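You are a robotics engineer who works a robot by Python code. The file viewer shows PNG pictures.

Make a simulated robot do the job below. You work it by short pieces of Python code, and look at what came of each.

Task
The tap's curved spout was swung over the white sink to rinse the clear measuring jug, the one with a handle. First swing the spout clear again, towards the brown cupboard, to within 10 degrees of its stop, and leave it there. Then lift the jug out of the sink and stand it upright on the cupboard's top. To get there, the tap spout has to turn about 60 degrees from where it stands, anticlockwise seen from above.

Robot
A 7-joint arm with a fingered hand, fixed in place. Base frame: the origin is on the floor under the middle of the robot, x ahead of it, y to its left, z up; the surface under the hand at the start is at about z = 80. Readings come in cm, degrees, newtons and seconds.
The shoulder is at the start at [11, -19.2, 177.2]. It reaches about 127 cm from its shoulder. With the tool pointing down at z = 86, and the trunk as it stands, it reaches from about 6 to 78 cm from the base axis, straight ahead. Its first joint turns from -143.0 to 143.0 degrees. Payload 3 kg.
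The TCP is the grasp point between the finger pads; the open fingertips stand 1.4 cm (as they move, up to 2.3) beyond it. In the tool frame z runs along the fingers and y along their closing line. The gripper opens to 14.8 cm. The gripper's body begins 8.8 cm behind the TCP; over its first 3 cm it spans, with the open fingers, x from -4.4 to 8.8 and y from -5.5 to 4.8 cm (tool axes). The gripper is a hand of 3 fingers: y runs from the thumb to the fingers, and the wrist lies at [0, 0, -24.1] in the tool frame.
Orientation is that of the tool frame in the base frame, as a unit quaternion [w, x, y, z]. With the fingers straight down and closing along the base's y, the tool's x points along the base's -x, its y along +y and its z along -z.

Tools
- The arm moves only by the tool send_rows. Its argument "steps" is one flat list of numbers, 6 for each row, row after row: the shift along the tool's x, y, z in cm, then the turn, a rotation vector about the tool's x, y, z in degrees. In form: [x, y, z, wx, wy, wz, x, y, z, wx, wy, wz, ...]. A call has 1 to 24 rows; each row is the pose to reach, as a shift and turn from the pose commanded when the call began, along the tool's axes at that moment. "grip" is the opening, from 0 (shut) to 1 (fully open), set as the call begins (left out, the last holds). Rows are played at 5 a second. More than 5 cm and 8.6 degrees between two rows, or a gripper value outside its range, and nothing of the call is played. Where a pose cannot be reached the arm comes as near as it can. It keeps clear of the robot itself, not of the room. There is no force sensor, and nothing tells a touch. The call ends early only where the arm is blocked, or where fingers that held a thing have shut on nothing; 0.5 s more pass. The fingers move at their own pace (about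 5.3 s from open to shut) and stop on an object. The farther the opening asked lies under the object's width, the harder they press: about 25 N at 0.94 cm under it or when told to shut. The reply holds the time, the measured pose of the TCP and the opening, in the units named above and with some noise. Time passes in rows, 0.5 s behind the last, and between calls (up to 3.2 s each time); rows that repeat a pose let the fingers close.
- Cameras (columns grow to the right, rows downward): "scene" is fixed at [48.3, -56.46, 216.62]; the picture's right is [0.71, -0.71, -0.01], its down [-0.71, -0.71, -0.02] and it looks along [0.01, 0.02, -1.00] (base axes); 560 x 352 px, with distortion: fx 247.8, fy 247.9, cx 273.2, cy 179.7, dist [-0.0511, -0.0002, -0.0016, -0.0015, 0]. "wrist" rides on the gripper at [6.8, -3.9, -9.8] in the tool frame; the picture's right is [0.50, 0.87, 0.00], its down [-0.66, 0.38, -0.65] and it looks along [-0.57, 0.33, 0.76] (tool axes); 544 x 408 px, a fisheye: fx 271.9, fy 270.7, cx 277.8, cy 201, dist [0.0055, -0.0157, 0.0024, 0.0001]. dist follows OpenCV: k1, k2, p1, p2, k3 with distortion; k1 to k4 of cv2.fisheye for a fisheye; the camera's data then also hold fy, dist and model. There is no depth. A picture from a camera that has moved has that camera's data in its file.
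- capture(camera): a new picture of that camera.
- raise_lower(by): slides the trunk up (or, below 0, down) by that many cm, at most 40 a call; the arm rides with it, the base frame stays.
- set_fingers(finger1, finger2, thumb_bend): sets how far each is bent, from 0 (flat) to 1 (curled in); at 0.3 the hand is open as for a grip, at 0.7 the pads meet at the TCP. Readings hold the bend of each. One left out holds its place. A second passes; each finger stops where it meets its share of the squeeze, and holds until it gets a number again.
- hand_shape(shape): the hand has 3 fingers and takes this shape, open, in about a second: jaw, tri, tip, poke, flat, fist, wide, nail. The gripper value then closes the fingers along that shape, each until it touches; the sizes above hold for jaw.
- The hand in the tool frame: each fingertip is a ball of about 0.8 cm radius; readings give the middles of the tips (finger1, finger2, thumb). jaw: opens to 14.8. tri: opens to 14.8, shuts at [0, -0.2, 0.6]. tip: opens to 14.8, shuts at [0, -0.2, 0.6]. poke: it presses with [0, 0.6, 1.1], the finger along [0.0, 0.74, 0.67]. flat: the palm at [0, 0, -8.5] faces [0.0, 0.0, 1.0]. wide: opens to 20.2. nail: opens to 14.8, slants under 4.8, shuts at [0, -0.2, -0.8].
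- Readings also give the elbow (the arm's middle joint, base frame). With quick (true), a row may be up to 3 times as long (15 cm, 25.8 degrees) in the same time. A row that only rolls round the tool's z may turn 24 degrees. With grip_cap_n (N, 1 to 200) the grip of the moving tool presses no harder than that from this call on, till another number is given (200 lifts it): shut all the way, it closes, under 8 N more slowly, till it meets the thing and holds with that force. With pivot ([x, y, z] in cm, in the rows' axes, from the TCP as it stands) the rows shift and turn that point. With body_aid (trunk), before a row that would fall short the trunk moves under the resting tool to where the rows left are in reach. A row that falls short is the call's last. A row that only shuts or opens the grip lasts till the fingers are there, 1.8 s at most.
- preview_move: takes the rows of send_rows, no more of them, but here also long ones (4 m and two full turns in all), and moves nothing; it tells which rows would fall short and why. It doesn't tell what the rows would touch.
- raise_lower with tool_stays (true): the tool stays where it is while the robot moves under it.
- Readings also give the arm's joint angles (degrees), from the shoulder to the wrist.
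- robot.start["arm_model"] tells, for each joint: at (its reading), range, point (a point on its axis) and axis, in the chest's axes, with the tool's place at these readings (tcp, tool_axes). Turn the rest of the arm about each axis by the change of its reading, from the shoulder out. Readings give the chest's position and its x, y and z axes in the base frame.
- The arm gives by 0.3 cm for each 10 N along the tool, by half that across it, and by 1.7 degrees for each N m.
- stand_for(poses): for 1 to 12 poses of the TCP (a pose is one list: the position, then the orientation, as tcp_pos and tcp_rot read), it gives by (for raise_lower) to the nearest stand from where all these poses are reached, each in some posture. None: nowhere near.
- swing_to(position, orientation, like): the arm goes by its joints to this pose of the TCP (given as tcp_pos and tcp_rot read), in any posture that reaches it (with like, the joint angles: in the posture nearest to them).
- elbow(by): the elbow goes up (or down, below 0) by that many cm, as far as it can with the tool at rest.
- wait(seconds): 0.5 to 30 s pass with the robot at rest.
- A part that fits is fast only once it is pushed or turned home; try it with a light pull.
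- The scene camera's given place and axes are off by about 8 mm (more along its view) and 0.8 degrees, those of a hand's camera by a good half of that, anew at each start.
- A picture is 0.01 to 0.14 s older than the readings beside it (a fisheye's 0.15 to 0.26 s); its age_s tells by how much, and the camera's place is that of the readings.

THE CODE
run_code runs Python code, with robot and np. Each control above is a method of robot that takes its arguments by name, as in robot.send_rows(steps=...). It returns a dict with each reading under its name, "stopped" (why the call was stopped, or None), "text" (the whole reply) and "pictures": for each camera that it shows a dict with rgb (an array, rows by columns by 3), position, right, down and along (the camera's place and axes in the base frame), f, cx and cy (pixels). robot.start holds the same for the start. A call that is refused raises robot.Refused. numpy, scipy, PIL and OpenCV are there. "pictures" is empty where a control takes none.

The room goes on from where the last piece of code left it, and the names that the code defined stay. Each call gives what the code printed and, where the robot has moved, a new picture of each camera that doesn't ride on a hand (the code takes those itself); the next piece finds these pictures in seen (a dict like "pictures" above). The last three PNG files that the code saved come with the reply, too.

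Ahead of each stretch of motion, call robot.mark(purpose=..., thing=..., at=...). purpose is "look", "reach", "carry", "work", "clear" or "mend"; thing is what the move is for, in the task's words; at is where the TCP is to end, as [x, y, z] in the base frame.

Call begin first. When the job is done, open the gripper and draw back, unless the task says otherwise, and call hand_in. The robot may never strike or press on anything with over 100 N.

Request:
begin()

```text
The code runs in /workdir/runs/start0.
clock: 0.0
tcp_pos: [43.56, -79.38, 118.86]
tcp_rot: [-0.002, -0.001, 1.0, 0.001]
finger_gap: 14.79
shape: jaw
bend: [0.3, 0.3, 0.3]
fingertips: [[7.15, 4.13, 0.67], [-7.08, 4.15, 0.62], [0.03, -8.16, 0.61]]
joint angles: [22.4, 13.5, 35.5, 16.0, -125.3, 39.4, 39.3]
elbow: [27.07, -58.99, 144.07]
trunk travel left (down, up): [-89.0, 0.0]
chest position: [0.19, -0.47, 168.65]
chest axes: [[1.0, 0.0004, -0.0009], [-0.0004, 1.0, 0.0028], [0.0009, -0.0028, 1.0]]
at 0 s; pictures: scene
```

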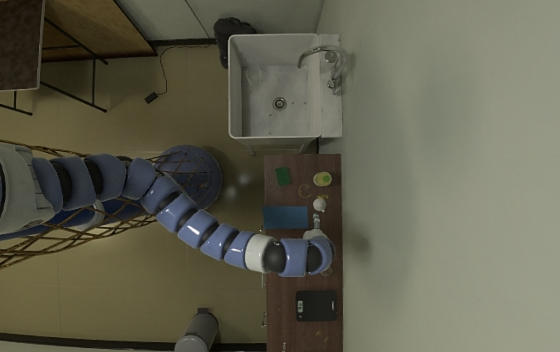

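```python
from PIL import Image
import cv2
print(robot.start.keys())
print(robot.start['arm_model'])
s=robot.capture(camera='scene'); P=s['pictures']['scene']
print({k:v for k,v in P.items() if k!='rgb'})
im=Image.fromarray(P['rgb'])
im.crop((200,10,380,190)).resize((1080,1080),Image.BICUBIC).save('a.png')
im.crop((220,140,400,350)).resize((900,1050),Image.BICUBIC).save('b.png')
w=robot.capture(camera='wrist'); W=w['pictures']['wrist']
print({k:v for k,v in W.items() if k!='rgb'})
Image.fromarray(W['rgb']).resize((1088,816),Image.BICUBIC).save('c.png')
```

```text
dict_keys(['stopped', 'text', 'clock', 'tcp_pos', 'tcp_rot', 'finger_gap', 'shape', 'bend', 'fingertips', 'joint angles', 'elbow', 'trunk travel left (down, up)', 'chest position', 'chest axes', 'pictures', 'arm_model'])
{'at': [22.38, 13.48, 35.5, 15.97, -125.31, 39.39, 39.32], 'range': [[-141.0, 141.0], [-24.0, 37.0], [-36.0, 36.0], [-17.0, 37.0], [-164.0, 164.0], [-39.0, 39.0], [-172.0, 172.0]], 'point': [[10.83, -18.7, 8.57], [15.9, -20.85, -14.74], [22.81, -28.71, -25.7], [26.9, -58.71, -24.49], [31.35, -64.11, -20.71], [43.29, -78.69, -25.13], [43.29, -78.71, -31.13]], 'axis': [[0.0009, -0.0028, -1.0], [-1.1422, -2.774, 0.0067], [-1.4064, 0.5759, -1.3002], [-2.7668, -0.2616, 2.8769], [0.5588, -0.6794, 0.4756], [2.3195, 1.9026, -0.0073], [0.0005, -0.0045, -1.0]], 'slides': [False, False, False, False, False, False, False], 'tcp': [43.3, -78.79, -49.2], 'tool_axes': [[-1.0, -0.0007, -0.0005], [-0.0007, 1.0, -0.0045], [0.0005, -0.0045, -1.0]]}
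{'position': array([ 48.3 , -56.46, 216.62]), 'right': array([ 0.7074, -0.7068, -0.0091]), 'down': array([-0.7068, -0.707 , -0.0233]), 'along': array([ 0.01  ,  0.0229, -0.9997]), 'f': 247.8, 'cx': 273.2, 'cy': 179.7, 'fy': 247.9, 'dist': array([-0.0511, -0.0002, -0.0016, -0.0015,  0.    ]), 'model': 'radial', 'age_s': 0.032}
{'position': array([ 36.84, -83.39, 128.84]), 'right': array([-0.5009,  0.8656,  0.0037]), 'down': array([0.6569, 0.3773, 0.6528]), 'along': array([ 0.5636,  0.3293, -0.7575]), 'f': 271.9, 'cx': 277.8, 'cy': 201.0, 'fy': 270.7, 'dist': array([ 0.0055, -0.0157,  0.0024,  0.0001]), 'model': 'fisheye', 'age_s': 0.197}
at 0 s; pictures: a.png, b.png, c.png
```

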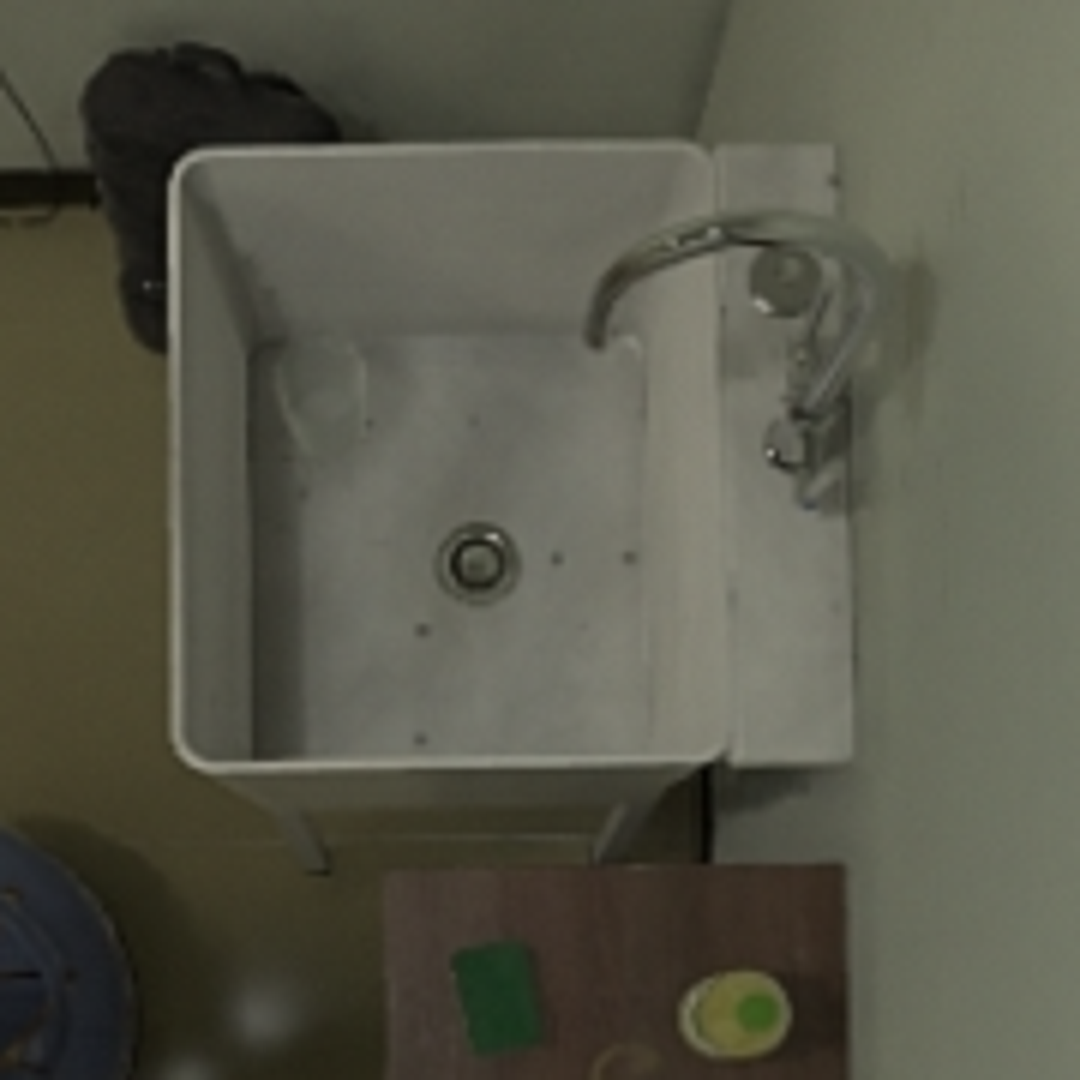

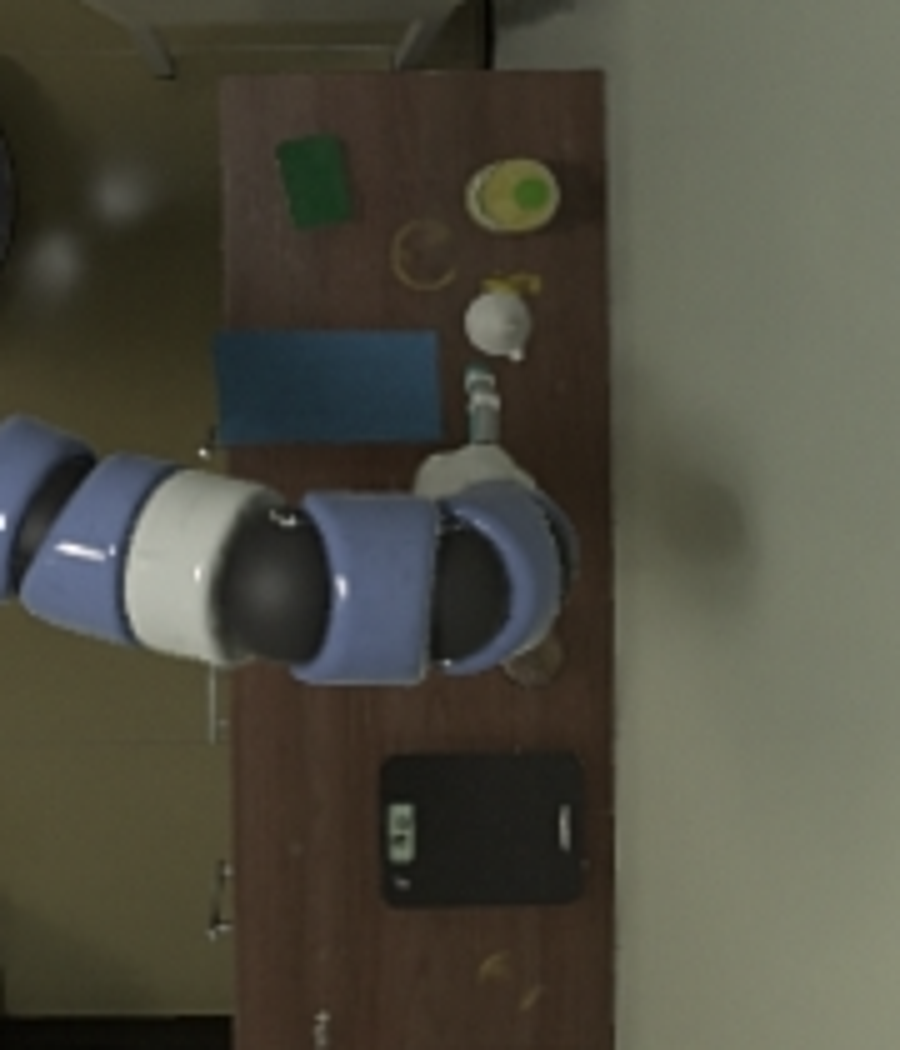

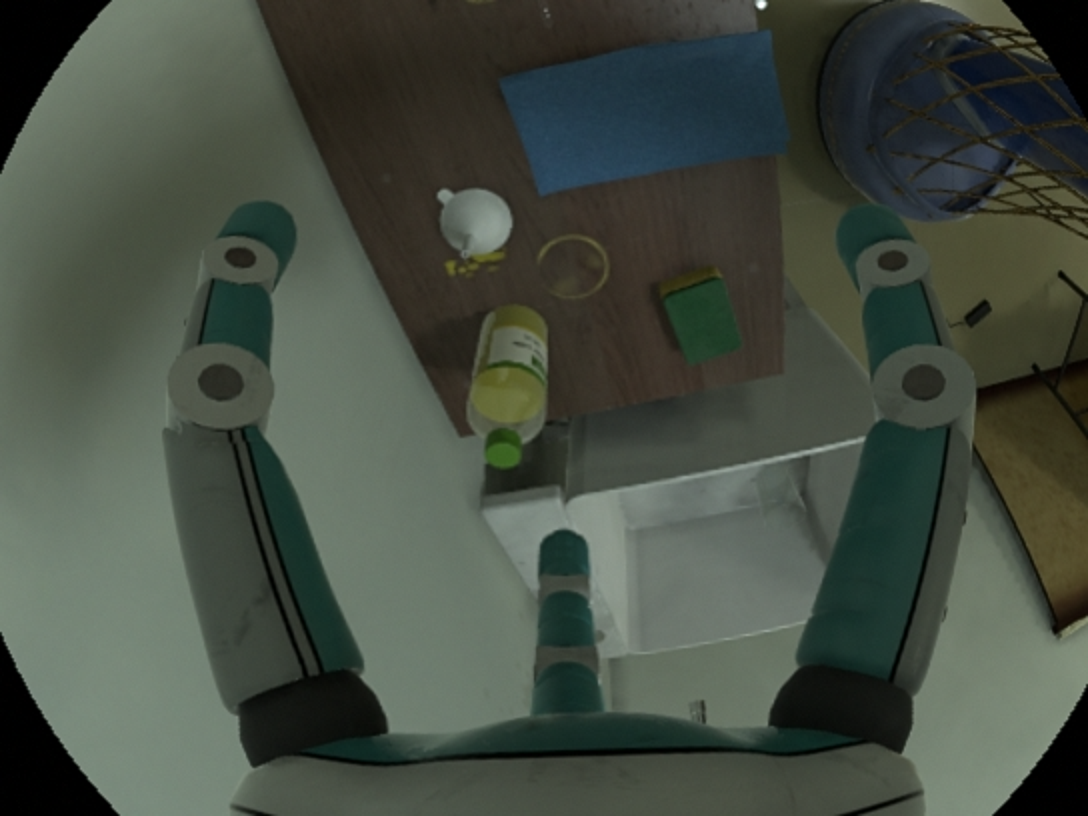

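```python
from scipy.spatial.transform import Rotation as R
def cap(cam,n=8):
    acc=None
    for i in range(n):
        p=robot.capture(camera=cam)['pictures'][cam]
        acc=p['rgb'].astype(float) if acc is None else acc+p['rgb']
    p=dict(p); p['rgb']=acc/n
    return p
def K(p): return np.array([[p['f'],0,p['cx']],[0,p['fy'],p['cy']],[0,0,1.]])
def RM(p): return np.array([p['right'],p['down'],p['along']]).T
def ray(p,u,v):
    pt=np.array([[[u,v]]],float)
    if p['model']=='fisheye': q=cv2.fisheye.undistortPoints(pt,K(p),np.array(p['dist'],float))[0,0]
    else: q=cv2.undistortPoints(pt,K(p),np.array(p['dist'],float))[0,0]
    d=RM(p)@np.array([q[0],q[1],1.]); return np.array(p['position']),d/np.linalg.norm(d)
def atz(p,u,v,z):
    o,d=ray(p,u,v); return o+d*(z-o[2])/d[2]
def proj(p,X):
    X=np.atleast_2d(X).astype(float); c=(np.linalg.inv(RM(p))@(X-p['position']).T).T
    if p['model']=='fisheye':
        r=np.hypot(c[:,0],c[:,1]); th=np.arctan2(r,c[:,2]); k=p['dist']
        td=th*(1+k[0]*th**2+k[1]*th**4+k[2]*th**6+k[3]*th**8)
        return np.c_[p['f']*td*c[:,0]/r+p['cx'],p['fy']*td*c[:,1]/r+p['cy']]
    return cv2.projectPoints(c,np.zeros(3),np.zeros(3),K(p),np.array(p['dist'],float))[0][:,0]
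def tri(*obs):
    A=np.zeros((3,3));b=np.zeros(3);rs=[]
    for p,u,v in obs:
        o,d=ray(p,u,v);M=np.eye(3)-np.outer(d,d);A+=M;b+=M@o;rs.append((o,M))
    X=np.linalg.solve(A,b); return X,[round(float(np.linalg.norm(M@(X-o))),2) for o,M in rs]
c45=np.sqrt(.5)
Q=np.array([[c45,-c45,0],[c45,c45,0],[0,0,1]]) # base->room (u,v,z)
def room(X): return Q@np.array(X,float)
def base(U): return Q.T@np.array(U,float)
def crop(p,box,sc,name,lo=None,hi=None,grid=None,pts=None):
    x0,y0,x1,y1=box
    a=np.array(p['rgb'][y0:y1,x0:x1],float)
    if lo is None: lo=np.percentile(a,0.5)
    if hi is None: hi=np.percentile(a,99.8)
    a=np.clip((a-lo)/(hi-lo),0,1)*255
    a=np.clip(cv2.resize(a,None,fx=sc,fy=sc,interpolation=cv2.INTER_CUBIC),0,255).astype(np.uint8).copy()
    if grid:
        for x in range((x0//grid+1)*grid,x1,grid):
            X=int((x-x0+.5)*sc); cv2.line(a,(X,0),(X,8),(255,255,0),1); cv2.putText(a,str(x),(X-12,20),0,0.4,(255,255,0),1)
        for y in range((y0//grid+1)*grid,y1,grid):
            Y=int((y-y0+.5)*sc); cv2.line(a,(0,Y),(8,Y),(255,255,0),1); cv2.putText(a,str(y),(10,Y+4),0,0.4,(255,255,0),1)
    if pts is not None:
        for q in pts: cv2.circle(a,(int((q[0]-x0+.5)*sc),int((q[1]-y0+.5)*sc)),2,(255,0,0),-1)
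    Image.fromarray(a).save(name)
S0=cap('scene',16); W0=cap('wrist',16)
crop(S0,(235,55,275,100),22,'a.png',grid=5)
crop(S0,(290,35,355,105),15,'b.png',grid=5)
crop(W0,(290,200,440,380),6,'c.png',grid=10)
```

```text
at 0 s; pictures: a.png, b.png, c.png
```

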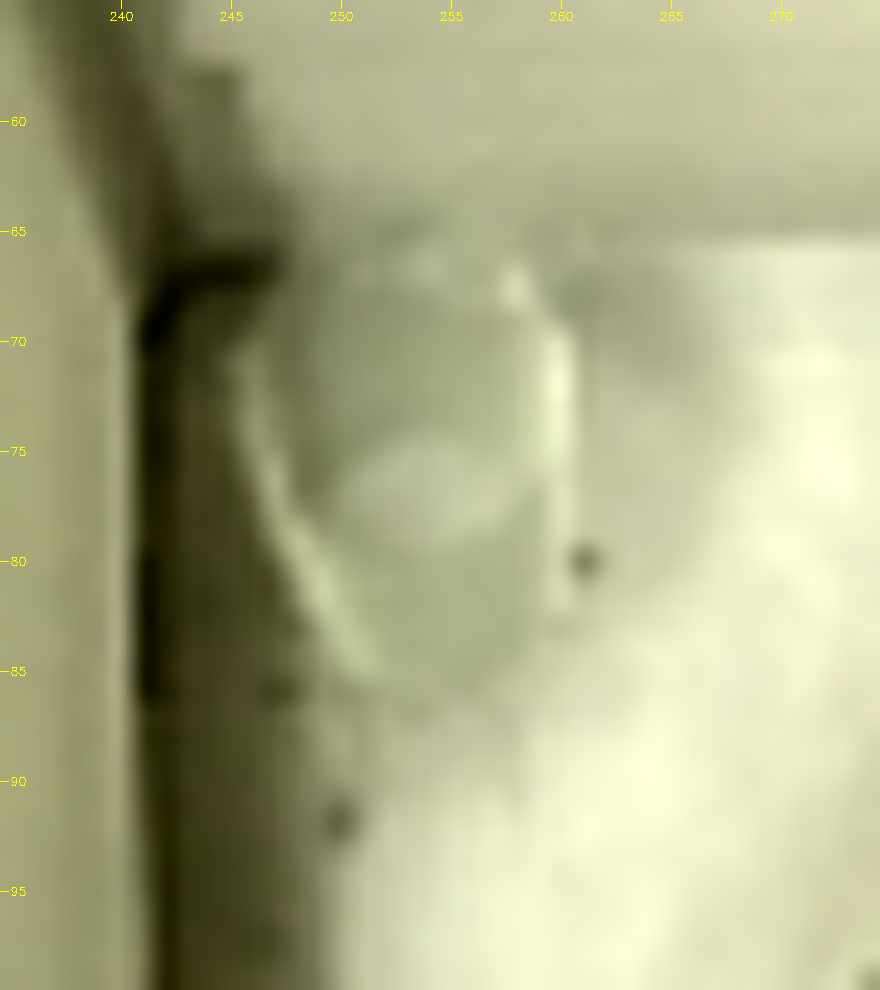

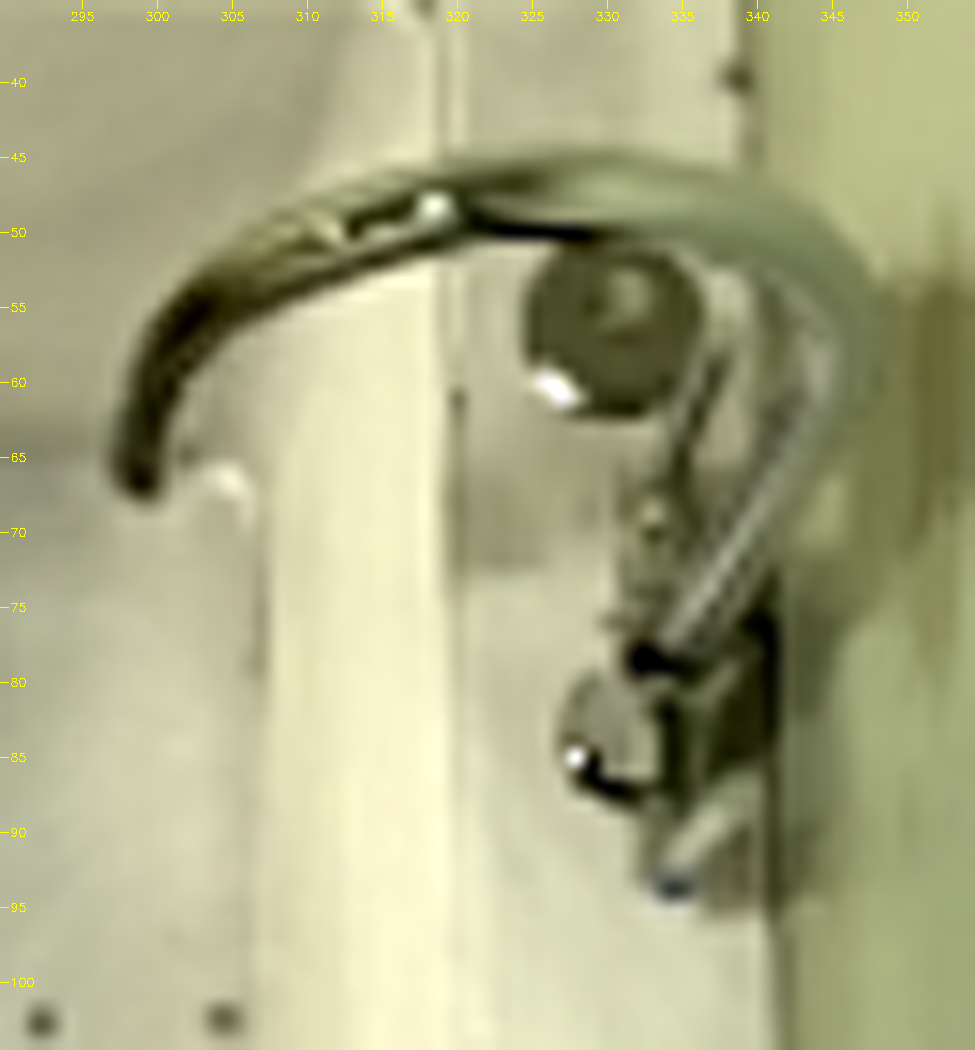

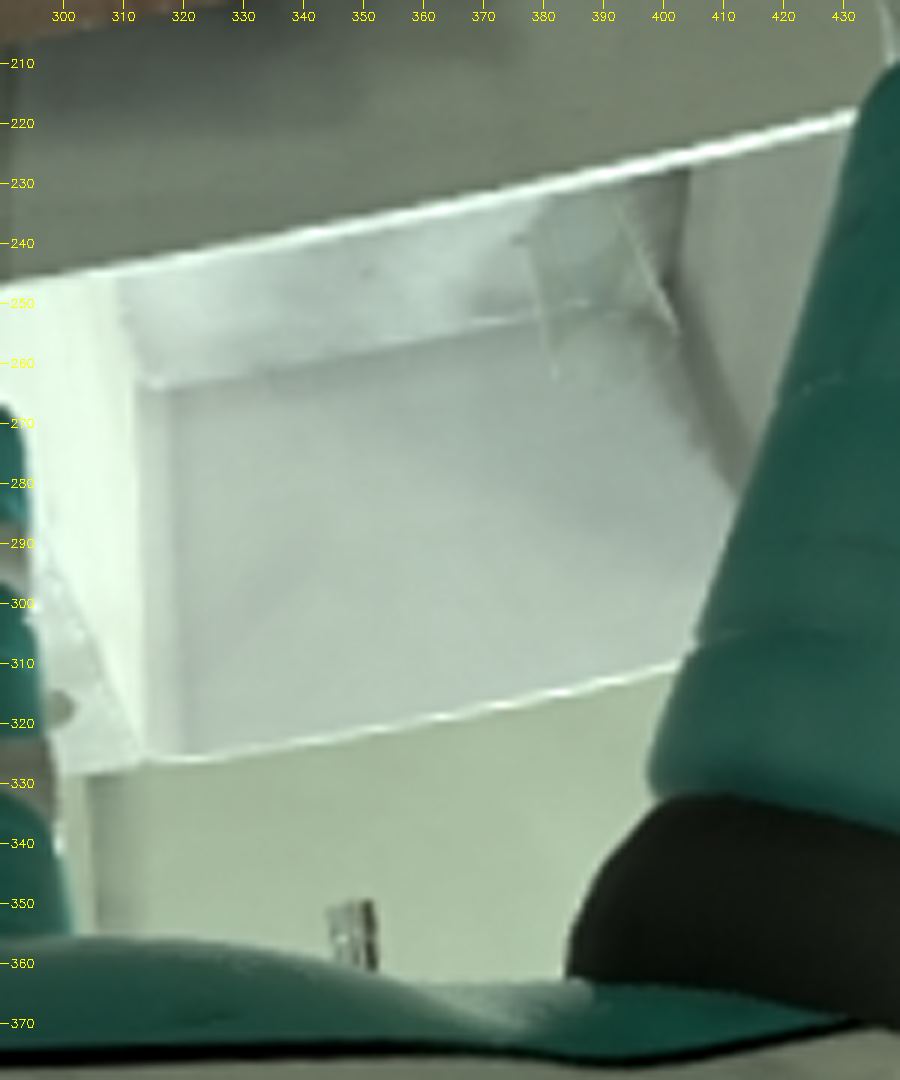

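```python
np.set_printoptions(precision=2,suppress=True)
def T(name,*o):
    X,r=tri(*o); print(name,'base',X,'room',room(X),r); return X
T('outlet',(S0,298.7,66.5),(W0,348,350))
T('cup corner front',(S0,264,154.5),(W0,391.5,186.5))
T('cup corner back',(S0,340.5,153.5),(W0,229.5,218))
T('bottle cap',(S0,326,178.2),(W0,251.5,226))
T('deck near back',(S0,341.5,136.7),(W0,241,254))
T('sink floor far back',(S0,306.5,65.5),(W0,313,264))
T('spot',(S0,261,80),(W0,376,239.3))
T('spot2',(S0,278.8,79.7),(W0,350.7,244.7))
T('rim far back',(S0,318.5,34),(W0,313,326.5))
T('cloth',(S0,307.3,206),(W0,269,97))
T('jug rim',(S0,252.8,72),(W0,392,259))
print('cam',room(S0['position']),'tcp',room(robot.start['tcp_pos']),'shoulder',room([11,-19.2,177.2]))
for z in (85,88,90,92):
  print(z,[room(atz(S0,u,v,z)) for u,v in [(228,35),(319,33.5),(229,138),(321,137),(331,84),(330.5,56.5)]])
```

```text
outlet base [ 94.85 -25.49 104.6 ] room [ 85.09  49.04 104.6 ] [0.25, 0.25]
cup corner front base [ 55.97 -39.74  78.86] room [67.68 11.48 78.86] [0.01, 0.01]
cup corner back base [ 86.86 -69.45  77.48] room [110.53  12.31  77.48] [0.28, 0.28]
bottle cap base [ 67.82 -70.92  97.06] room [98.11 -2.19 97.06] [0.4, 0.4]
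deck near back base [ 92.12 -62.95  83.52] room [109.65  20.62  83.52] [0.2, 0.2]
sink floor far back base [121.48 -13.85  50.73] room [95.69 76.1  50.73] [0.32, 0.32]
spot base [92.13  0.9  51.22] room [64.51 65.79 51.22] [0.22, 0.22]
spot2 base [100.77  -7.5   51.19] room [76.56 65.95 51.19] [0.17, 0.17]
rim far back base [125.26 -14.14  82.63] room [98.57 78.57 82.63] [0.38, 0.38]
cloth base [ 52.39 -76.6   79.59] room [ 91.21 -17.12  79.59] [0.47, 0.47]
jug rim base [88.94  3.74 63.9 ] room [60.25 65.53 63.9 ] [0.39, 0.39]
cam [ 74.08  -5.77 216.62] tcp [ 86.93 -25.33 118.86] shoulder [ 21.35  -5.8  177.2 ]
85 [array([48.1 , 76.66, 85.  ]), array([98.04, 77.36, 85.  ]), array([49.22, 19.6 , 85.  ]), array([98.43, 20.1 , 85.  ]), array([104.14,  48.97,  85.  ]), array([104.12,  64.32,  85.  ])]
88 [array([48.69, 74.78, 88.  ]), array([97.5 , 75.47, 88.  ]), array([49.78, 19.02, 88.  ]), array([97.87, 19.51, 88.  ]), array([103.45,  47.72,  88.  ]), array([103.44,  62.72,  88.  ])]
90 [array([49.09, 73.53, 90.  ]), array([97.13, 74.2 , 90.  ]), array([50.16, 18.63, 90.  ]), array([97.5 , 19.12, 90.  ]), array([103.  ,  46.89,  90.  ]), array([102.98,  61.65,  90.  ])]
92 [array([49.48, 72.28, 92.  ]), array([96.77, 72.94, 92.  ]), array([50.54, 18.25, 92.  ]), array([97.13, 18.72, 92.  ]), array([102.54,  46.06,  92.  ]), array([102.52,  60.59,  92.  ])]
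at 0 s; pictures: none, as the robot has not moved
```

```python
def atv(p,u,v,V):
    o,d=ray(p,u,v); o=room(o); d=room(d); return o+d*(V-o[1])/d[1]
for q in [(298.7,66.5),(299.5,61),(301.5,56),(305,53),(310,50.8),(315,49),(320,48),(325,47.5),(330,47.5),(335,48.3),(340,50.3),(344,54),(345,58),(343,64),(339,71),(335,77)]:
    print(q,atv(S0,*q,49.1))
crop(S0,(315,45,355,100),19,'a.png',grid=5,lo=20,hi=170)
print(robot.start['text'])
```

```text
(298.7, 66.5) [ 84.86  49.1  104.44]
(299.5, 61) [ 84.74  49.1  109.56]
(301.5, 56) [ 85.18  49.1  113.85]
(305, 53) [ 86.39  49.1  116.27]
(310, 50.8) [ 88.23  49.1  117.99]
(315, 49) [ 90.06  49.1  119.37]
(320, 48) [ 91.95  49.1  120.13]
(325, 47.5) [ 93.88  49.1  120.52]
(330, 47.5) [ 95.87  49.1  120.56]
(335, 48.3) [ 98.01  49.1  120.01]
(340, 50.3) [100.4   49.1  118.56]
(344, 54) [102.81  49.1  115.72]
(345, 58) [104.14  49.1  112.44]
(343, 64) [104.71  49.1  107.09]
(339, 71) [104.65  49.1  100.13]
(335, 77) [104.3   49.1   93.45]
clock: 0.0
tcp_pos: [43.56, -79.38, 118.86]
tcp_rot: [-0.002, -0.001, 1.0, 0.001]
finger_gap: 14.79
shape: jaw
bend: [0.3, 0.3, 0.3]
fingertips: [[7.15, 4.13, 0.67], [-7.08, 4.15, 0.62], [0.03, -8.16, 0.61]]
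joint angles: [22.4, 13.5, 35.5, 16.0, -125.3, 39.4, 39.3]
elbow: [27.07, -58.99, 144.07]
trunk travel left (down, up): [-89.0, 0.0]
chest position: [0.19, -0.47, 168.65]
chest axes: [[1.0, 0.0004, -0.0009], [-0.0004, 1.0, 0.0028], [0.0009, -0.0028, 1.0]]
at 0 s; pictures: a.png
```

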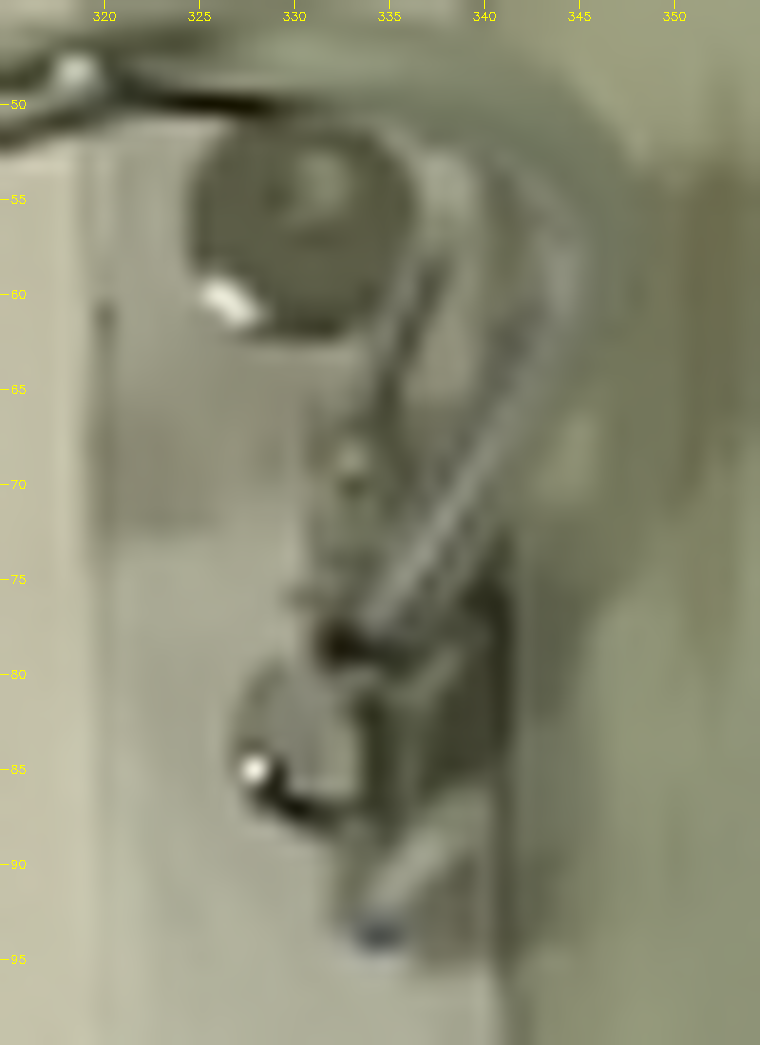

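```python
from scipy.spatial.transform import Slerp
from scipy.interpolate import CubicSpline, PchipInterpolator
def q2R(q): return R.from_quat([q[1],q[2],q[3],q[0]]).as_matrix()
def R2q(M):
    q=R.from_matrix(M).as_quat(); return [float(q[3]),float(q[0]),float(q[1]),float(q[2])]
def meas(r): return room(r['tcp_pos']),Q@q2R(r['tcp_rot'])
cmd=meas(robot.start)   # commanded pose, room frame
def rows(poses,frm=None):
    p0,R0=frm or cmd; out=[]
    for p,M in poses:
        out+=list(R0.T@(p-p0))+list(np.degrees(R.from_matrix(R0.T@M).as_rotvec()))
    return [float(x) for x in out]
def show(r):
    p,M=meas(r)
    print('t',r['clock'],'stop',r['stopped'],'room',p,'err(tool)',cmd[1].T@(p-cmd[0]),np.degrees(R.from_matrix(cmd[1].T@M).as_rotvec()),'gap',r['finger_gap'],'bend',r['bend'])
    print('  tips',r['fingertips'],'q',r['joint angles'],'elbow',room(r['elbow']),'trunk',r['trunk travel left (down, up)'])
def send(poses,**kw):
    global cmd,last
    r=robot.send_rows(steps=rows(poses),**kw); last=r
    cmd=poses[-1]
    show(r)
    if r['stopped']: print(r['text'])
    return r
def Rz(a): return R.from_euler('z',a,degrees=True).as_matrix()
def frame(z,y):
    z=np.array(z,float);z/=np.linalg.norm(z);y=np.array(y,float);y-=z*(y@z);y/=np.linalg.norm(y)
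    return np.array([np.cross(y,z),y,z]).T
def ease(n,a=0.25):
    t=np.linspace(0,1,2001); v=np.minimum(1,np.minimum(t,1-t)/a); v=np.sin(v*np.pi/2)
    s=np.cumsum(v); s/=s[-1]; return np.interp(np.arange(1,n+1)/n,t,s)
def path(keys,n,frm=None,a=0.25):
    keys=[frm or cmd]+list(keys)
    P=np.array([k[0] for k in keys]); Rs=R.from_matrix([k[1] for k in keys])
    d=[max(np.linalg.norm(P[i+1]-P[i])/5,np.degrees((Rs[i].inv()*Rs[i+1]).magnitude())/8.6,1e-3) for i in range(len(P)-1)]
    s=np.r_[0,np.cumsum(d)]; s/=s[-1]
    f=PchipInterpolator(s,P); sl=Slerp(s,Rs)
    out=[(f(x),sl(min(x,1)).as_matrix()) for x in ease(n,a)]
    al=[keys[0]]+out
    print('max step',max(np.linalg.norm(al[i+1][0]-al[i][0]) for i in range(n)),max(np.degrees(R.from_matrix(al[i][1].T@al[i+1][1]).magnitude()) for i in range(n)))
    return out
def bp(pose): return [float(x) for x in base(pose[0])]+R2q(Q.T@pose[1])
def mark(purpose,thing,p): robot.mark(purpose=purpose,thing=thing,at=[round(float(x),1) for x in base(p)])
AX=np.array([104.5,49.1,0])
def turn(pose,a,ax=None):
    ax=AX if ax is None else ax
    return (ax+Rz(a)@(pose[0]-ax),Rz(a)@pose[1])
Rg=frame([1,0,-1],[0,1,0]); G=np.array([87.3,49.1,117.5])
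pre=(G-Rg[:,2]*9,Rg)
pp=path([pre],22)
print(robot.preview_move(steps=rows(pp))['text'])
seq=[pre,(G,Rg)]+[turn((G,Rg),a) for a in range(10,81,10)]
print(robot.preview_move(steps=rows(seq)))
print(robot.stand_for(poses=[bp(x) for x in seq])['text'])
for az in (0,45,90,135,180,225,270,315):
    J=(np.array([60.3,65.5,60]),frame([0,0,-1],[np.cos(np.radians(az)),np.sin(np.radians(az)),0]))
    print(az,robot.stand_for(poses=[bp(J)])['text'])
```

```text
max step 4.156970065454517 3.5030629627994956
every row is in reach
fingertips at the last pose, as now bent (base frame): [[91.5, -16.4, 118.7], [98.6, -23.5, 128.8], [86.3, -28.6, 123.7]]
{'stopped': None, 'text': 'would fall short: row 2, 3 (row 2: joint 3, 5 at its end (1 is at the shoulder); short by 8.2 cm and 0.0 degrees; another posture of the arm reaches the last pose; with body_aid the robot looks for a place from which the rows are in reach)\nfingertips at the last pose, as now bent (base frame): [[88.3, -48.3, 112.4], [96.5, -42.5, 122.5], [99.4, -55.5, 117.5]]', 'would fall short': 'row 2, 3 (row 2: joint 3, 5 at its end (1 is at the shoulder); short by 8.2 cm and 0.0 degrees; another posture of the arm reaches the last pose; with body_aid the robot looks for a place from which the rows are in reach)', 'fingertips at the last pose, as now bent (base frame)': [[88.3, -48.3, 112.4], [96.5, -42.5, 122.5], [99.4, -55.5, 117.5]], 'pictures': {}}
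by: -20.0
0 by: -80.0
45 by: -80.0
90 by: -80.0
135 by: -80.0
180 by: -80.0
225 by: -80.0
270 by: -80.0
315 by: -80.0
at 0 s; pictures: scene
```

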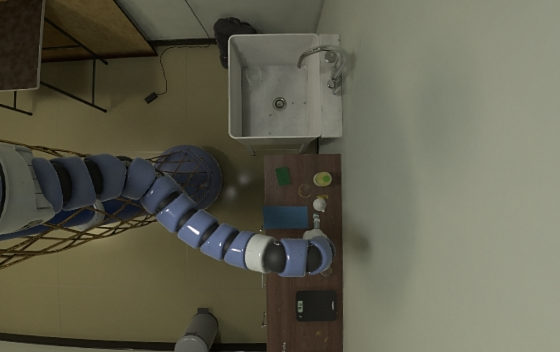

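```python
from scipy.optimize import least_squares, minimize
am=robot.start['arm_model']
def rot(ax,a):
    a=np.radians(a);c,s=np.cos(a),np.sin(a)
    if ax=='x': return np.array([[1,0,0],[0,c,-s],[0,s,c]])
    if ax=='y': return np.array([[c,0,s],[0,1,0],[-s,0,c]])
    return np.array([[c,-s,0],[s,c,0],[0,0,1]])
L=7.96
def fk_chest(q):
    p=np.array(am['point'][0],float); M=rot('z',-q[0]); pts=[p.copy()]
    def adv(l):
        nonlocal p; p=p-M[:,2]*l; pts.append(p.copy())
    adv(8.45)
    for i in range(3): M=M@rot('y',-q[1]); adv(L)
    for i in range(2): M=M@rot('x',-q[2]); adv(L)
    for i in range(4): M=M@rot('y',-q[3]); adv(L)
    M=M@rot('z',-q[4]); adv(6.8)
    for l in (L,L,6.0): M=M@rot('y',-q[5]); adv(l)
    M=M@rot('z',-q[6]); adv(18.07)
    return np.array(pts),M
pts,M=fk_chest(am['at'])
print(pts[[3,5,9,10,13,14,15]]); print(np.array(am['point'])[1:],am['tcp'])
print(M); print(M.T@np.array(am['tool_axes']).T)
```

```text
[[ 15.88 -20.78 -14.72]
 [ 22.78 -28.62 -25.71]
 [ 26.88 -58.64 -24.59]
 [ 31.34 -64.05 -20.82]
 [ 43.3  -78.64 -25.28]
 [ 43.29 -78.65 -31.28]
 [ 43.29 -78.68 -49.35]]
[[ 15.9  -20.85 -14.74]
 [ 22.81 -28.71 -25.7 ]
 [ 26.9  -58.71 -24.49]
 [ 31.35 -64.11 -20.71]
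 [ 43.29 -78.69 -25.13]
 [ 43.29 -78.71 -31.13]] [43.3, -78.79, -49.2]
[[-0. -1.  0.]
 [ 1. -0.  0.]
 [-0.  0.  1.]]
[[ 0.  1. -0.]
 [ 1. -0. -0.]
 [-0. -0. -1.]]
at 0 s; pictures: none, as the robot has not moved
```

```python
TT=np.array([[0,1,0],[1,0,0],[0,0,-1.]])
CH=np.array([0.19,-0.47,168.65]); CA=np.array(robot.start['chest axes']).T
def fk(q,h):
    pts,M=fk_chest(q)
    return (Q@(CA@pts.T+(CH+[0,0,h])[:,None])).T, Q@CA@M@TT
lo=np.array(am['range'])[:,0]; hi=np.array(am['range'])[:,1]
def boxd(P,a,b):
    d=np.maximum(np.array(a)-P,P-np.array(b)); return np.linalg.norm(np.maximum(d,0),axis=1)+np.minimum(d.max(1),0)
BOX={'front':((47.5,19.5,50),(49.5,78.5,85)),'near':((47.5,19.5,50),(110,21.5,85)),'far':((47.5,76.5,50),(110,78.5,85)),'deck':((97,19.5,50),(110,78.5,85)),'cup':((67.5,-110,0),(110,12,80)),'wall':((110,-200,0),(130,200,300)),'bottle':((93,-7,80),(103,3,99))}
def clear(pts,n=14):
    P=np.vstack([pts[:n+1],(pts[:n]+pts[1:n+1])/2]); return {k:round(float(boxd(P,*b).min()-5.8),1) for k,b in BOX.items()}
def ik(pose,h,q0,wm=0.3,wq=0.0):
    def f(q):
        pts,M=fk(q,h)
        x=(q-(lo+hi)/2)/((hi-lo)/2)
        return np.r_[(pts[-1]-pose[0])*3,np.degrees(R.from_matrix(pose[1].T@M).as_rotvec())*1.5,wm*x**3,wq*(q-q0)/((hi-lo)/2)]
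    s=least_squares(f,np.clip(q0,lo+.01,hi-.01),bounds=(lo,hi),max_nfev=60)
    return s.x,np.linalg.norm(s.fun[:6])/3
rng=np.random.default_rng(0)
def allik(pose,h,n=14):
    sol=[]
    for i in range(n):
        q0=rng.uniform(lo,hi); q0[0]=rng.uniform(-100,60)
        q,e=ik(pose,h,q0)
        if e<0.1 and not any(np.abs(q-s).max()<8 for s in sol): sol.append(q)
    return sol
def down(az,tilt=0,taz=60):
    t=np.radians(tilt);a=np.radians(taz)
    M=frame([0,0,-1],[np.cos(np.radians(az)),np.sin(np.radians(az)),0])
    return R.from_rotvec(np.array([np.sin(a),-np.cos(a),0])*t).as_matrix()@M
import time;t0=time.time()
for tilt in (0,15,30):
  for h in (-55,-65,-75,-85):
    for q in allik((np.array([60.3,65.5,61]),down(135,tilt,75)),h,8):
        c=clear(fk(q,h)[0]); print(tilt,h,q.round(0),c['front'],c['near'],c['cup'])
print(time.time()-t0)
```

```text
0 -55 [  5.  28. -14.  -0.  -3. -28. -66.] 4.9 9.3 26.8
0 -55 [-38.  28.  14.  -0.   3. -28. -81.] 4.5 15.5 36.2
0 -75 [-46.  33.  20.   2.  -6. -35. -85.] 1.2 12.8 35.0
0 -75 [ 14.  33. -20.   2.   5. -35. -62.] -3.3 -3.3 18.2
0 -85 [-42.  35.  17.   2.  -9. -38. -84.] -1.3 11.9 33.6
15 -55 [ 20.  18. -26.  11. 154.  31. 106.] -3.2 1.1 23.7
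15 -55 [ 30.  20. -30.   7. -25. -29. -68.] -1.2 -0.4 21.0
15 -55 [ 15.  17. -23.  13. -24. -32. -75.] -3.3 2.1 24.5
15 -65 [-61.  22.  33.   9.  31. -33. -82.] -2.5 8.6 30.1
15 -65 [-48.  19.  27.  14.  34. -35. -74.] -6.0 4.6 25.9
15 -65 [ -47.   19.   27.   14. -146.   36.  107.] -6.2 4.4 25.7
15 -65 [ 19.  19. -27.  14. 154.  36. 106.] -5.7 1.5 22.9
15 -65 [ 37.  32. -35.  -1.   5. -24. -57.] 3.1 4.5 18.5
15 -65 [ 17.  19. -26.  14. -26. -36. -75.] -5.5 1.8 23.3
15 -75 [ 20.  22. -28.  14. 159.  39. 109.] -6.5 -0.7 20.8
15 -75 [-49.  22.  28.  14.  30. -39. -75.] -6.2 6.0 27.2
15 -75 [  39.   36.  -36.   -0. -164.   27.  123.] 0.3 0.2 15.4
15 -75 [-64.  27.  35.   8.  18. -35. -87.] -3.0 11.6 32.4
15 -75 [ -48.   22.   28.   14. -150.   39.  105.] -6.1 6.0 27.1
15 -85 [-61.  30.  32.   9.   7. -38. -89.] -3.7 13.0 33.5
15 -85 [ 31.  31. -31.   9.   1. -37. -58.] -6.0 -6.0 13.8
30 -55 [ 17.  12. -27.  18. 149.  29.  92.] -4.7 7.0 28.7
30 -55 [-42.  12.  26.  18.  46. -28. -65.] -6.2 -2.9 19.0
30 -55 [-30.  13.  17.  20.  34. -30. -66.] -6.5 -2.1 19.5
30 -65 [ 10.  14. -25.  21. -29. -34. -87.] -5.9 7.9 29.3
30 -65 [-33.  14.  23.  21.  43. -33. -62.] -6.0 -3.9 18.1
30 -65 [ -37.   14.   26.   20. -133.   32.  119.] -6.0 -3.9 17.9
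30 -65 [128. -13. -36. -16.  59.  29. 116.] -6.4 -2.4 19.1
30 -75 [ 13.  17. -29.  21. 146.  37.  94.] -6.6 6.9 27.2
30 -75 [  9.  17. -26.  22. -31. -38. -86.] -6.6 6.9 27.6
30 -75 [ -36.   17.   27.   21. -131.   36.  120.] -6.5 -3.1 18.1
30 -85 [ -39.   21.   28.   21. -132.   39.  118.] -6.8 -1.0 19.9
30 -85 [ 20.  20. -33.  19. 147.  39. 100.] -6.2 3.2 23.4
30 -85 [-39.  21.  28.  21.  48. -39. -62.] -6.8 -1.0 19.9
30 -85 [ 20.  20. -33.  19. -33. -39. -80.] -6.2 3.2 23.4
6.423412322998047
at 0 s; pictures: none, as the robot has not moved
```

```python
def cl(pts,keys=('front','near','far','cup','wall')):
    P=np.vstack([pts[:15],(pts[:14]+pts[1:15])/2]); return np.array([boxd(P,*BOX[k]).min()-5.8 for k in keys])
def search(p,q5lo,q5hi,sg,h=None):
    l=lo+2;u=hi-2;l[4]=q5lo;u[4]=q5hi
    def f(x):
        pts,M=fk(x[:7],x[7])
        return np.r_[(pts[-1]-p)*5,np.degrees(M[:2,2])*0.3,np.minimum(cl(pts)-4,0)*2,0.01*x[6],0 if h is None else (x[7]-h)*3]
    x0=np.r_[-40,26,20,3,(q5lo+q5hi)/2,30*sg,0,h or -55]
    s=least_squares(f,x0,bounds=(np.r_[l,-88],np.r_[u,0]))
    pts,M=fk(s.x[:7],s.x[7]); print(s.x.round(1),pts[-1],np.degrees(M[:2,2]),cl(pts))
    return s.x
for h in (-35,-40,-45,-50,-55,-60,-65):
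    search(np.array([60.3,65.5,61]),-161,-100,1,h)
print()
for h in (-40,-45,-50,-55,-60,-65):
    search(np.array([60.3,65.5,61]),-60,60,-1,h)
print()
q0=np.array(am['at'])
for pitch in (30,45,60,75):
  a=np.radians(pitch); Rg=frame([np.cos(a),0,-np.sin(a)],[0,1,0]); G=np.array([94.6,49.1,110.5])-Rg[:,2]*10.4
  for h in (0,-10,-20,-30):
    print(pitch,h,[(ik(turn((G,Rg),t),h,np.array([-20,20,25,10,-130,25,20.]))[0].round(0).tolist(),round(ik(turn((G,Rg),t),h,np.array([-20,20,25,10,-130,25,20.]))[1],1)) for t in (0,35,70)])
```

```text
[ -30.1   21.7   10.4    0.4 -161.    18.7    0.   -35.1] [60.26 65.41 61.05] [ 1.06 14.99] [ 3.96 17.71 10.02 34.86 44.28]
[ -36.    21.6   14.2    2.6 -161.    22.9   -0.   -40.1] [60.27 65.44 61.02] [ 0.39 11.64] [ 4.23 15.26  8.93 34.12 44.06]
[ -39.2   21.6   16.5    4.6 -161.    26.5    0.   -45. ] [60.27 65.45 61.01] [-0.05  9.28] [ 4.38 12.69  8.18 32.87 43.91]
[ -43.2   22.7   19.5    4.7 -161.    28.6   -0.   -50. ] [60.28 65.46 61.02] [-0.95  7.9 ] [ 3.91 11.91  7.73 32.8  43.52]
[ -48.4   24.9   23.6    3.2 -161.    29.3    0.   -54.9] [60.28 65.47 61.03] [-2.92  8.66] [ 3.67 12.46  7.97 33.51 42.69]
[ -50.8   27.2   26.5    2.  -161.    30.     0.   -59.8] [60.28 65.47 61.06] [-6.43 11.02] [ 3.25 12.15  8.71 32.98 41.21]
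[ -45.5   30.2   25.4    0.2 -161.    31.1    0.   -64.7] [60.3  65.5  61.06] [-14.03  13.42] [ 2.95 10.55  9.43 30.78 38.  ]

[-15.6  23.9  -0.1   0.3   1.  -22.3  -0.  -40.1] [60.29 65.46 61.03] [1.96 5.82] [ 3.93 17.29  7.08 34.77 44.53]
[-16.2  25.2  -0.    0.5  -0.2 -25.3   0.  -45. ] [60.29 65.49 61.01] [0.99 1.8 ] [ 4.36 15.66  5.78 33.99 44.22]
[-27.9  25.8   7.8   1.6   3.2 -28.2   0.  -50. ] [60.3 65.5 61. ] [0. 0.] [ 4.62 14.36  5.2  34.44 43.9 ]
[-37.4  26.7  14.2   2.1   4.6 -29.9   0.  -55. ] [60.3 65.5 61. ] [0. 0.] [ 4.46 13.81  5.2  34.98 43.9 ]
[-42.3  27.9  17.6   2.3   3.5 -31.3   0.  -60. ] [60.3 65.5 61. ] [0. 0.] [ 4.01 13.42  5.2  35.17 43.9 ]
[-45.3  30.4  19.7   0.8  -0.9 -31.4   0.  -65. ] [60.3 65.5 61. ] [ 0. -0.] [ 4.   14.04  5.2  35.93 43.9 ]

30 0 [([-59.0, 7.0, 36.0, 12.0, -164.0, 22.0, 160.0], np.float64(5.1)), ([-14.0, 4.0, 27.0, 22.0, -154.0, 15.0, 120.0], np.float64(0.0)), ([8.0, 14.0, 20.0, 11.0, -97.0, 22.0, 19.0], np.float64(0.0))]
30 -10 [([-48.0, 8.0, 36.0, 17.0, -164.0, 27.0, 155.0], np.float64(4.6)), ([-4.0, 6.0, 24.0, 26.0, -151.0, 21.0, 115.0], np.float64(0.0)), ([13.0, 14.0, 19.0, 16.0, -102.0, 24.0, 35.0], np.float64(0.0))]
30 -20 [([-42.0, 11.0, 36.0, 21.0, -164.0, 31.0, 149.0], np.float64(4.2)), ([0.0, 9.0, 25.0, 28.0, -146.0, 26.0, 115.0], np.float64(0.0)), ([15.0, 16.0, 20.0, 18.0, -104.0, 27.0, 46.0], np.float64(0.0))]
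30 -30 [([-38.0, 14.0, 36.0, 22.0, -164.0, 34.0, 142.0], np.float64(4.3)), ([3.0, 12.0, 26.0, 29.0, -139.0, 29.0, 115.0], np.float64(0.0)), ([16.0, 18.0, 20.0, 19.0, -105.0, 29.0, 53.0], np.float64(0.0))]
45 0 [([-60.0, 13.0, 36.0, 8.0, -164.0, 22.0, 144.0], np.float64(2.5)), ([-15.0, 8.0, 28.0, 20.0, -141.0, 23.0, 108.0], np.float64(0.0)), ([4.0, 16.0, 21.0, 12.0, -117.0, 25.0, 33.0], np.float64(0.0))]
45 -10 [([-52.0, 14.0, 36.0, 13.0, -164.0, 28.0, 142.0], np.float64(2.0)), ([-7.0, 11.0, 26.0, 24.0, -141.0, 28.0, 108.0], np.float64(0.0)), ([6.0, 17.0, 21.0, 15.0, -118.0, 29.0, 43.0], np.float64(0.0))]
45 -20 [([-46.0, 16.0, 36.0, 16.0, -164.0, 32.0, 137.0], np.float64(2.5)), ([-5.0, 14.0, 26.0, 25.0, -138.0, 32.0, 108.0], np.float64(0.0)), ([8.0, 20.0, 22.0, 16.0, -118.0, 32.0, 49.0], np.float64(0.0))]
45 -30 [([-43.0, 18.0, 36.0, 18.0, -164.0, 35.0, 132.0], np.float64(3.8)), ([-5.0, 17.0, 27.0, 25.0, -135.0, 35.0, 107.0], np.float64(0.0)), ([8.0, 23.0, 21.0, 16.0, -120.0, 35.0, 53.0], np.float64(0.0))]
60 0 [([-42.0, 18.0, 30.0, 9.0, -164.0, 26.0, 131.0], np.float64(3.2)), ([-18.0, 14.0, 26.0, 16.0, -144.0, 28.0, 95.0], np.float64(0.0)), ([-3.0, 22.0, 20.0, 7.0, -139.0, 28.0, 34.0], np.float64(0.0))]
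60 -10 [([-41.0, 19.0, 31.0, 12.0, -164.0, 30.0, 129.0], np.float64(3.2)), ([-15.0, 16.0, 26.0, 18.0, -143.0, 33.0, 96.0], np.float64(0.0)), ([-3.0, 23.0, 22.0, 10.0, -139.0, 32.0, 40.0], np.float64(0.0))]
60 -20 [([-39.0, 21.0, 32.0, 15.0, -164.0, 34.0, 126.0], np.float64(4.2)), ([-15.0, 19.0, 27.0, 19.0, -144.0, 36.0, 95.0], np.float64(0.0)), ([-2.0, 25.0, 21.0, 11.0, -142.0, 35.0, 43.0], np.float64(0.0))]
60 -30 [([-36.0, 23.0, 32.0, 17.0, -164.0, 37.0, 124.0], np.float64(6.0)), ([-18.0, 24.0, 28.0, 18.0, -151.0, 39.0, 90.0], np.float64(0.0)), ([1.0, 29.0, 19.0, 11.0, -148.0, 38.0, 44.0], np.float64(0.0))]
75 0 [([-26.0, 22.0, 23.0, 9.0, -164.0, 29.0, 122.0], np.float64(5.3)), ([-15.0, 23.0, 19.0, 8.0, -164.0, 30.0, 82.0], np.float64(0.5)), ([7.0, 27.0, 10.0, 3.0, -164.0, 28.0, 39.0], np.float64(1.3))]
75 -10 [([-26.0, 23.0, 24.0, 11.0, -164.0, 33.0, 122.0], np.float64(5.6)), ([-15.0, 24.0, 20.0, 11.0, -164.0, 34.0, 83.0], np.float64(0.8)), ([6.0, 28.0, 11.0, 6.0, -164.0, 32.0, 42.0], np.float64(1.2))]
75 -20 [([-23.0, 24.0, 24.0, 14.0, -164.0, 37.0, 122.0], np.float64(6.7)), ([-13.0, 26.0, 20.0, 13.0, -164.0, 38.0, 84.0], np.float64(1.9)), ([9.0, 29.0, 9.0, 8.0, -164.0, 36.0, 45.0], np.float64(1.8))]
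75 -30 [([-22.0, 26.0, 24.0, 15.0, -164.0, 39.0, 121.0], np.float64(8.6)), ([-16.0, 28.0, 22.0, 13.0, -164.0, 39.0, 81.0], np.float64(4.1)), ([32.0, 37.0, -7.0, -1.0, -164.0, 32.0, 51.0], np.float64(1.1))]
at 0 s; pictures: none, as the robot has not moved
```

```python
HP=np.array([[7.9,4.9,1],[-7.9,4.9,1],[0,-9,1],[8.8,-5.5,-10],[8.8,4.8,-10],[-4.4,-5.5,-10],[-4.4,4.8,-10],[0,0,2.3]])
def swing_eval(qa,qb,h,verbose=False):
    A=fk(qa,h)[0][-1];B=fk(qb,h)[0][-1];dev=0;um=0;zm=999;ln=0;pv=A
    for t in np.linspace(0,1,21):
        pts,M=fk(qa+(qb-qa)*t,h);p=pts[-1];H=p+HP@M.T
        s=np.clip((p-A)@(B-A)/((B-A)@(B-A)),0,1);dev=max(dev,np.linalg.norm(p-A-s*(B-A)));um=max(um,H[:,0].max());zm=min(zm,p[2]);ln+=np.linalg.norm(p-pv);pv=p
        if verbose: print(p,M[:,2])
    return np.array([dev,um,min(A[2],B[2])-zm,ln/np.linalg.norm(B-A)])
qs=np.array(am['at'])
for pitch in (0,15,30,45):
  a=np.radians(pitch); Rg=frame([np.cos(a),0,-np.sin(a)],[0,1,0]); G=np.array([94.6,49.1,110.5])-Rg[:,2]*10.4
  pre=(G-Rg[:,2]*12,Rg)
  for h in (0,-15):
    for q in allik(pre,h,10): print(pitch,h,q.round(0),swing_eval(qs,q,h))
```

```text
0 0 [  17.    9.  -21.    5.   41.   25. -153.] [28.18 95.3   0.    1.52]
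0 0 [-72.  17.  22.  -5. -80. -21.  50.] [ 31.64 113.72   0.     1.46]
0 0 [-56.   9.  15.   9. -68. -25.  22.] [ 30.97 111.8    0.     1.51]
0 0 [-30.  10.   1.  11. -93. -25.  18.] [ 29.99 112.86   0.     1.45]
0 0 [105. -13. -23.   1. 113. -22.  39.] [80.8  93.82 57.97  3.2 ]
0 0 [ 105.  -14.  -23.    2.  -70.   22. -137.] [51.79 93.61 33.78  1.92]
0 0 [   2.   10.  -15.    8. -127.  -24.   23.] [ 28.57 112.89   2.18   1.35]
0 -15 [-70.   3.  30.  16. -31. -31.   3.] [ 26.22 109.64   0.1    1.57]
0 -15 [-21.   8.  -5.  19.  85.  23. 169.] [41.55 95.12  1.58  2.11]
0 -15 [ -81.    1.   35.   14.  161.   31. -172.] [49.81 95.23  0.81  2.29]
0 -15 [-24.   8.  -3.  19. -91. -24. -12.] [ 25.83 110.95   1.7    1.51]
0 -15 [ -17.    8.   -8.   19. -101.  -22.  -10.] [ 25.59 110.77   2.78   1.48]
15 0 [-12.   8. -10.  18.  91.  22. 165.] [46.64 95.08  0.    2.2 ]
15 0 [-46.   7.  15.  18. -46. -28.  -9.] [ 33.93 110.49  -0.     1.63]
15 0 [-27.   8.   1.  19. -69. -25. -15.] [ 30.92 110.75   0.     1.57]
15 0 [-25.   8.  -1.  19. 107.  25. 165.] [50.62 95.03  0.    2.32]
15 0 [  15.   31.  -32.  -17.  102.   25. -116.] [ 47.88 109.01   0.     1.97]
15 -15 [  -0.    8.  -25.   21. -106.  -20.  -35.] [ 24.37 109.38   4.2    1.51]
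15 -15 [-12.   9. -14.  23. -88. -23. -38.] [ 24.24 110.16   1.7    1.59]
15 -15 [ -2.   9. -24.  21.  76.  21. 145.] [39.58 95.26  2.29  2.18]
30 0 [ -4.  10. -16.  21. -77. -25. -40.] [ 30.41 110.75   1.91   1.57]
30 0 [ -1.  10. -19.  20.  99.  24. 140.] [48.21 95.11  1.78  2.42]
30 -15 [ -4.  13. -21.  23.  97.  27. 124.] [46.48 95.34  1.26  2.46]
30 -15 [-10.  13. -15.  24. -75. -29. -56.] [ 31.55 111.73   0.49   1.72]
30 -15 [-34.  12.  16.  26. -28. -37. -41.] [ 39.42 112.07   0.     1.81]
30 -15 [-27.  12.   7.  26. -44. -35. -49.] [ 37.52 112.18   0.     1.8 ]
45 0 [-30.  13.  17.  22. -12. -35. -37.] [ 46.47 112.26   0.     1.86]
45 0 [ -4.  14. -11.  22. -55. -32. -53.] [ 40.08 113.11   0.27   1.74]
45 0 [ 10.  13. -24.  20. -72. -29. -53.] [ 34.58 113.22   1.31   1.61]
45 -15 [  5.  17. -22.  22. -72. -34. -63.] [ 36.65 114.84   0.25   1.73]
45 -15 [  7.  17. -25.  21. 106.  33. 118.] [47.21 95.23  0.94  2.51]
45 -15 [-40.  16.  29.  22.   5. -39. -40.] [ 46.58 113.01   0.     1.89]
at 0 s; pictures: none, as the robot has not moved
```

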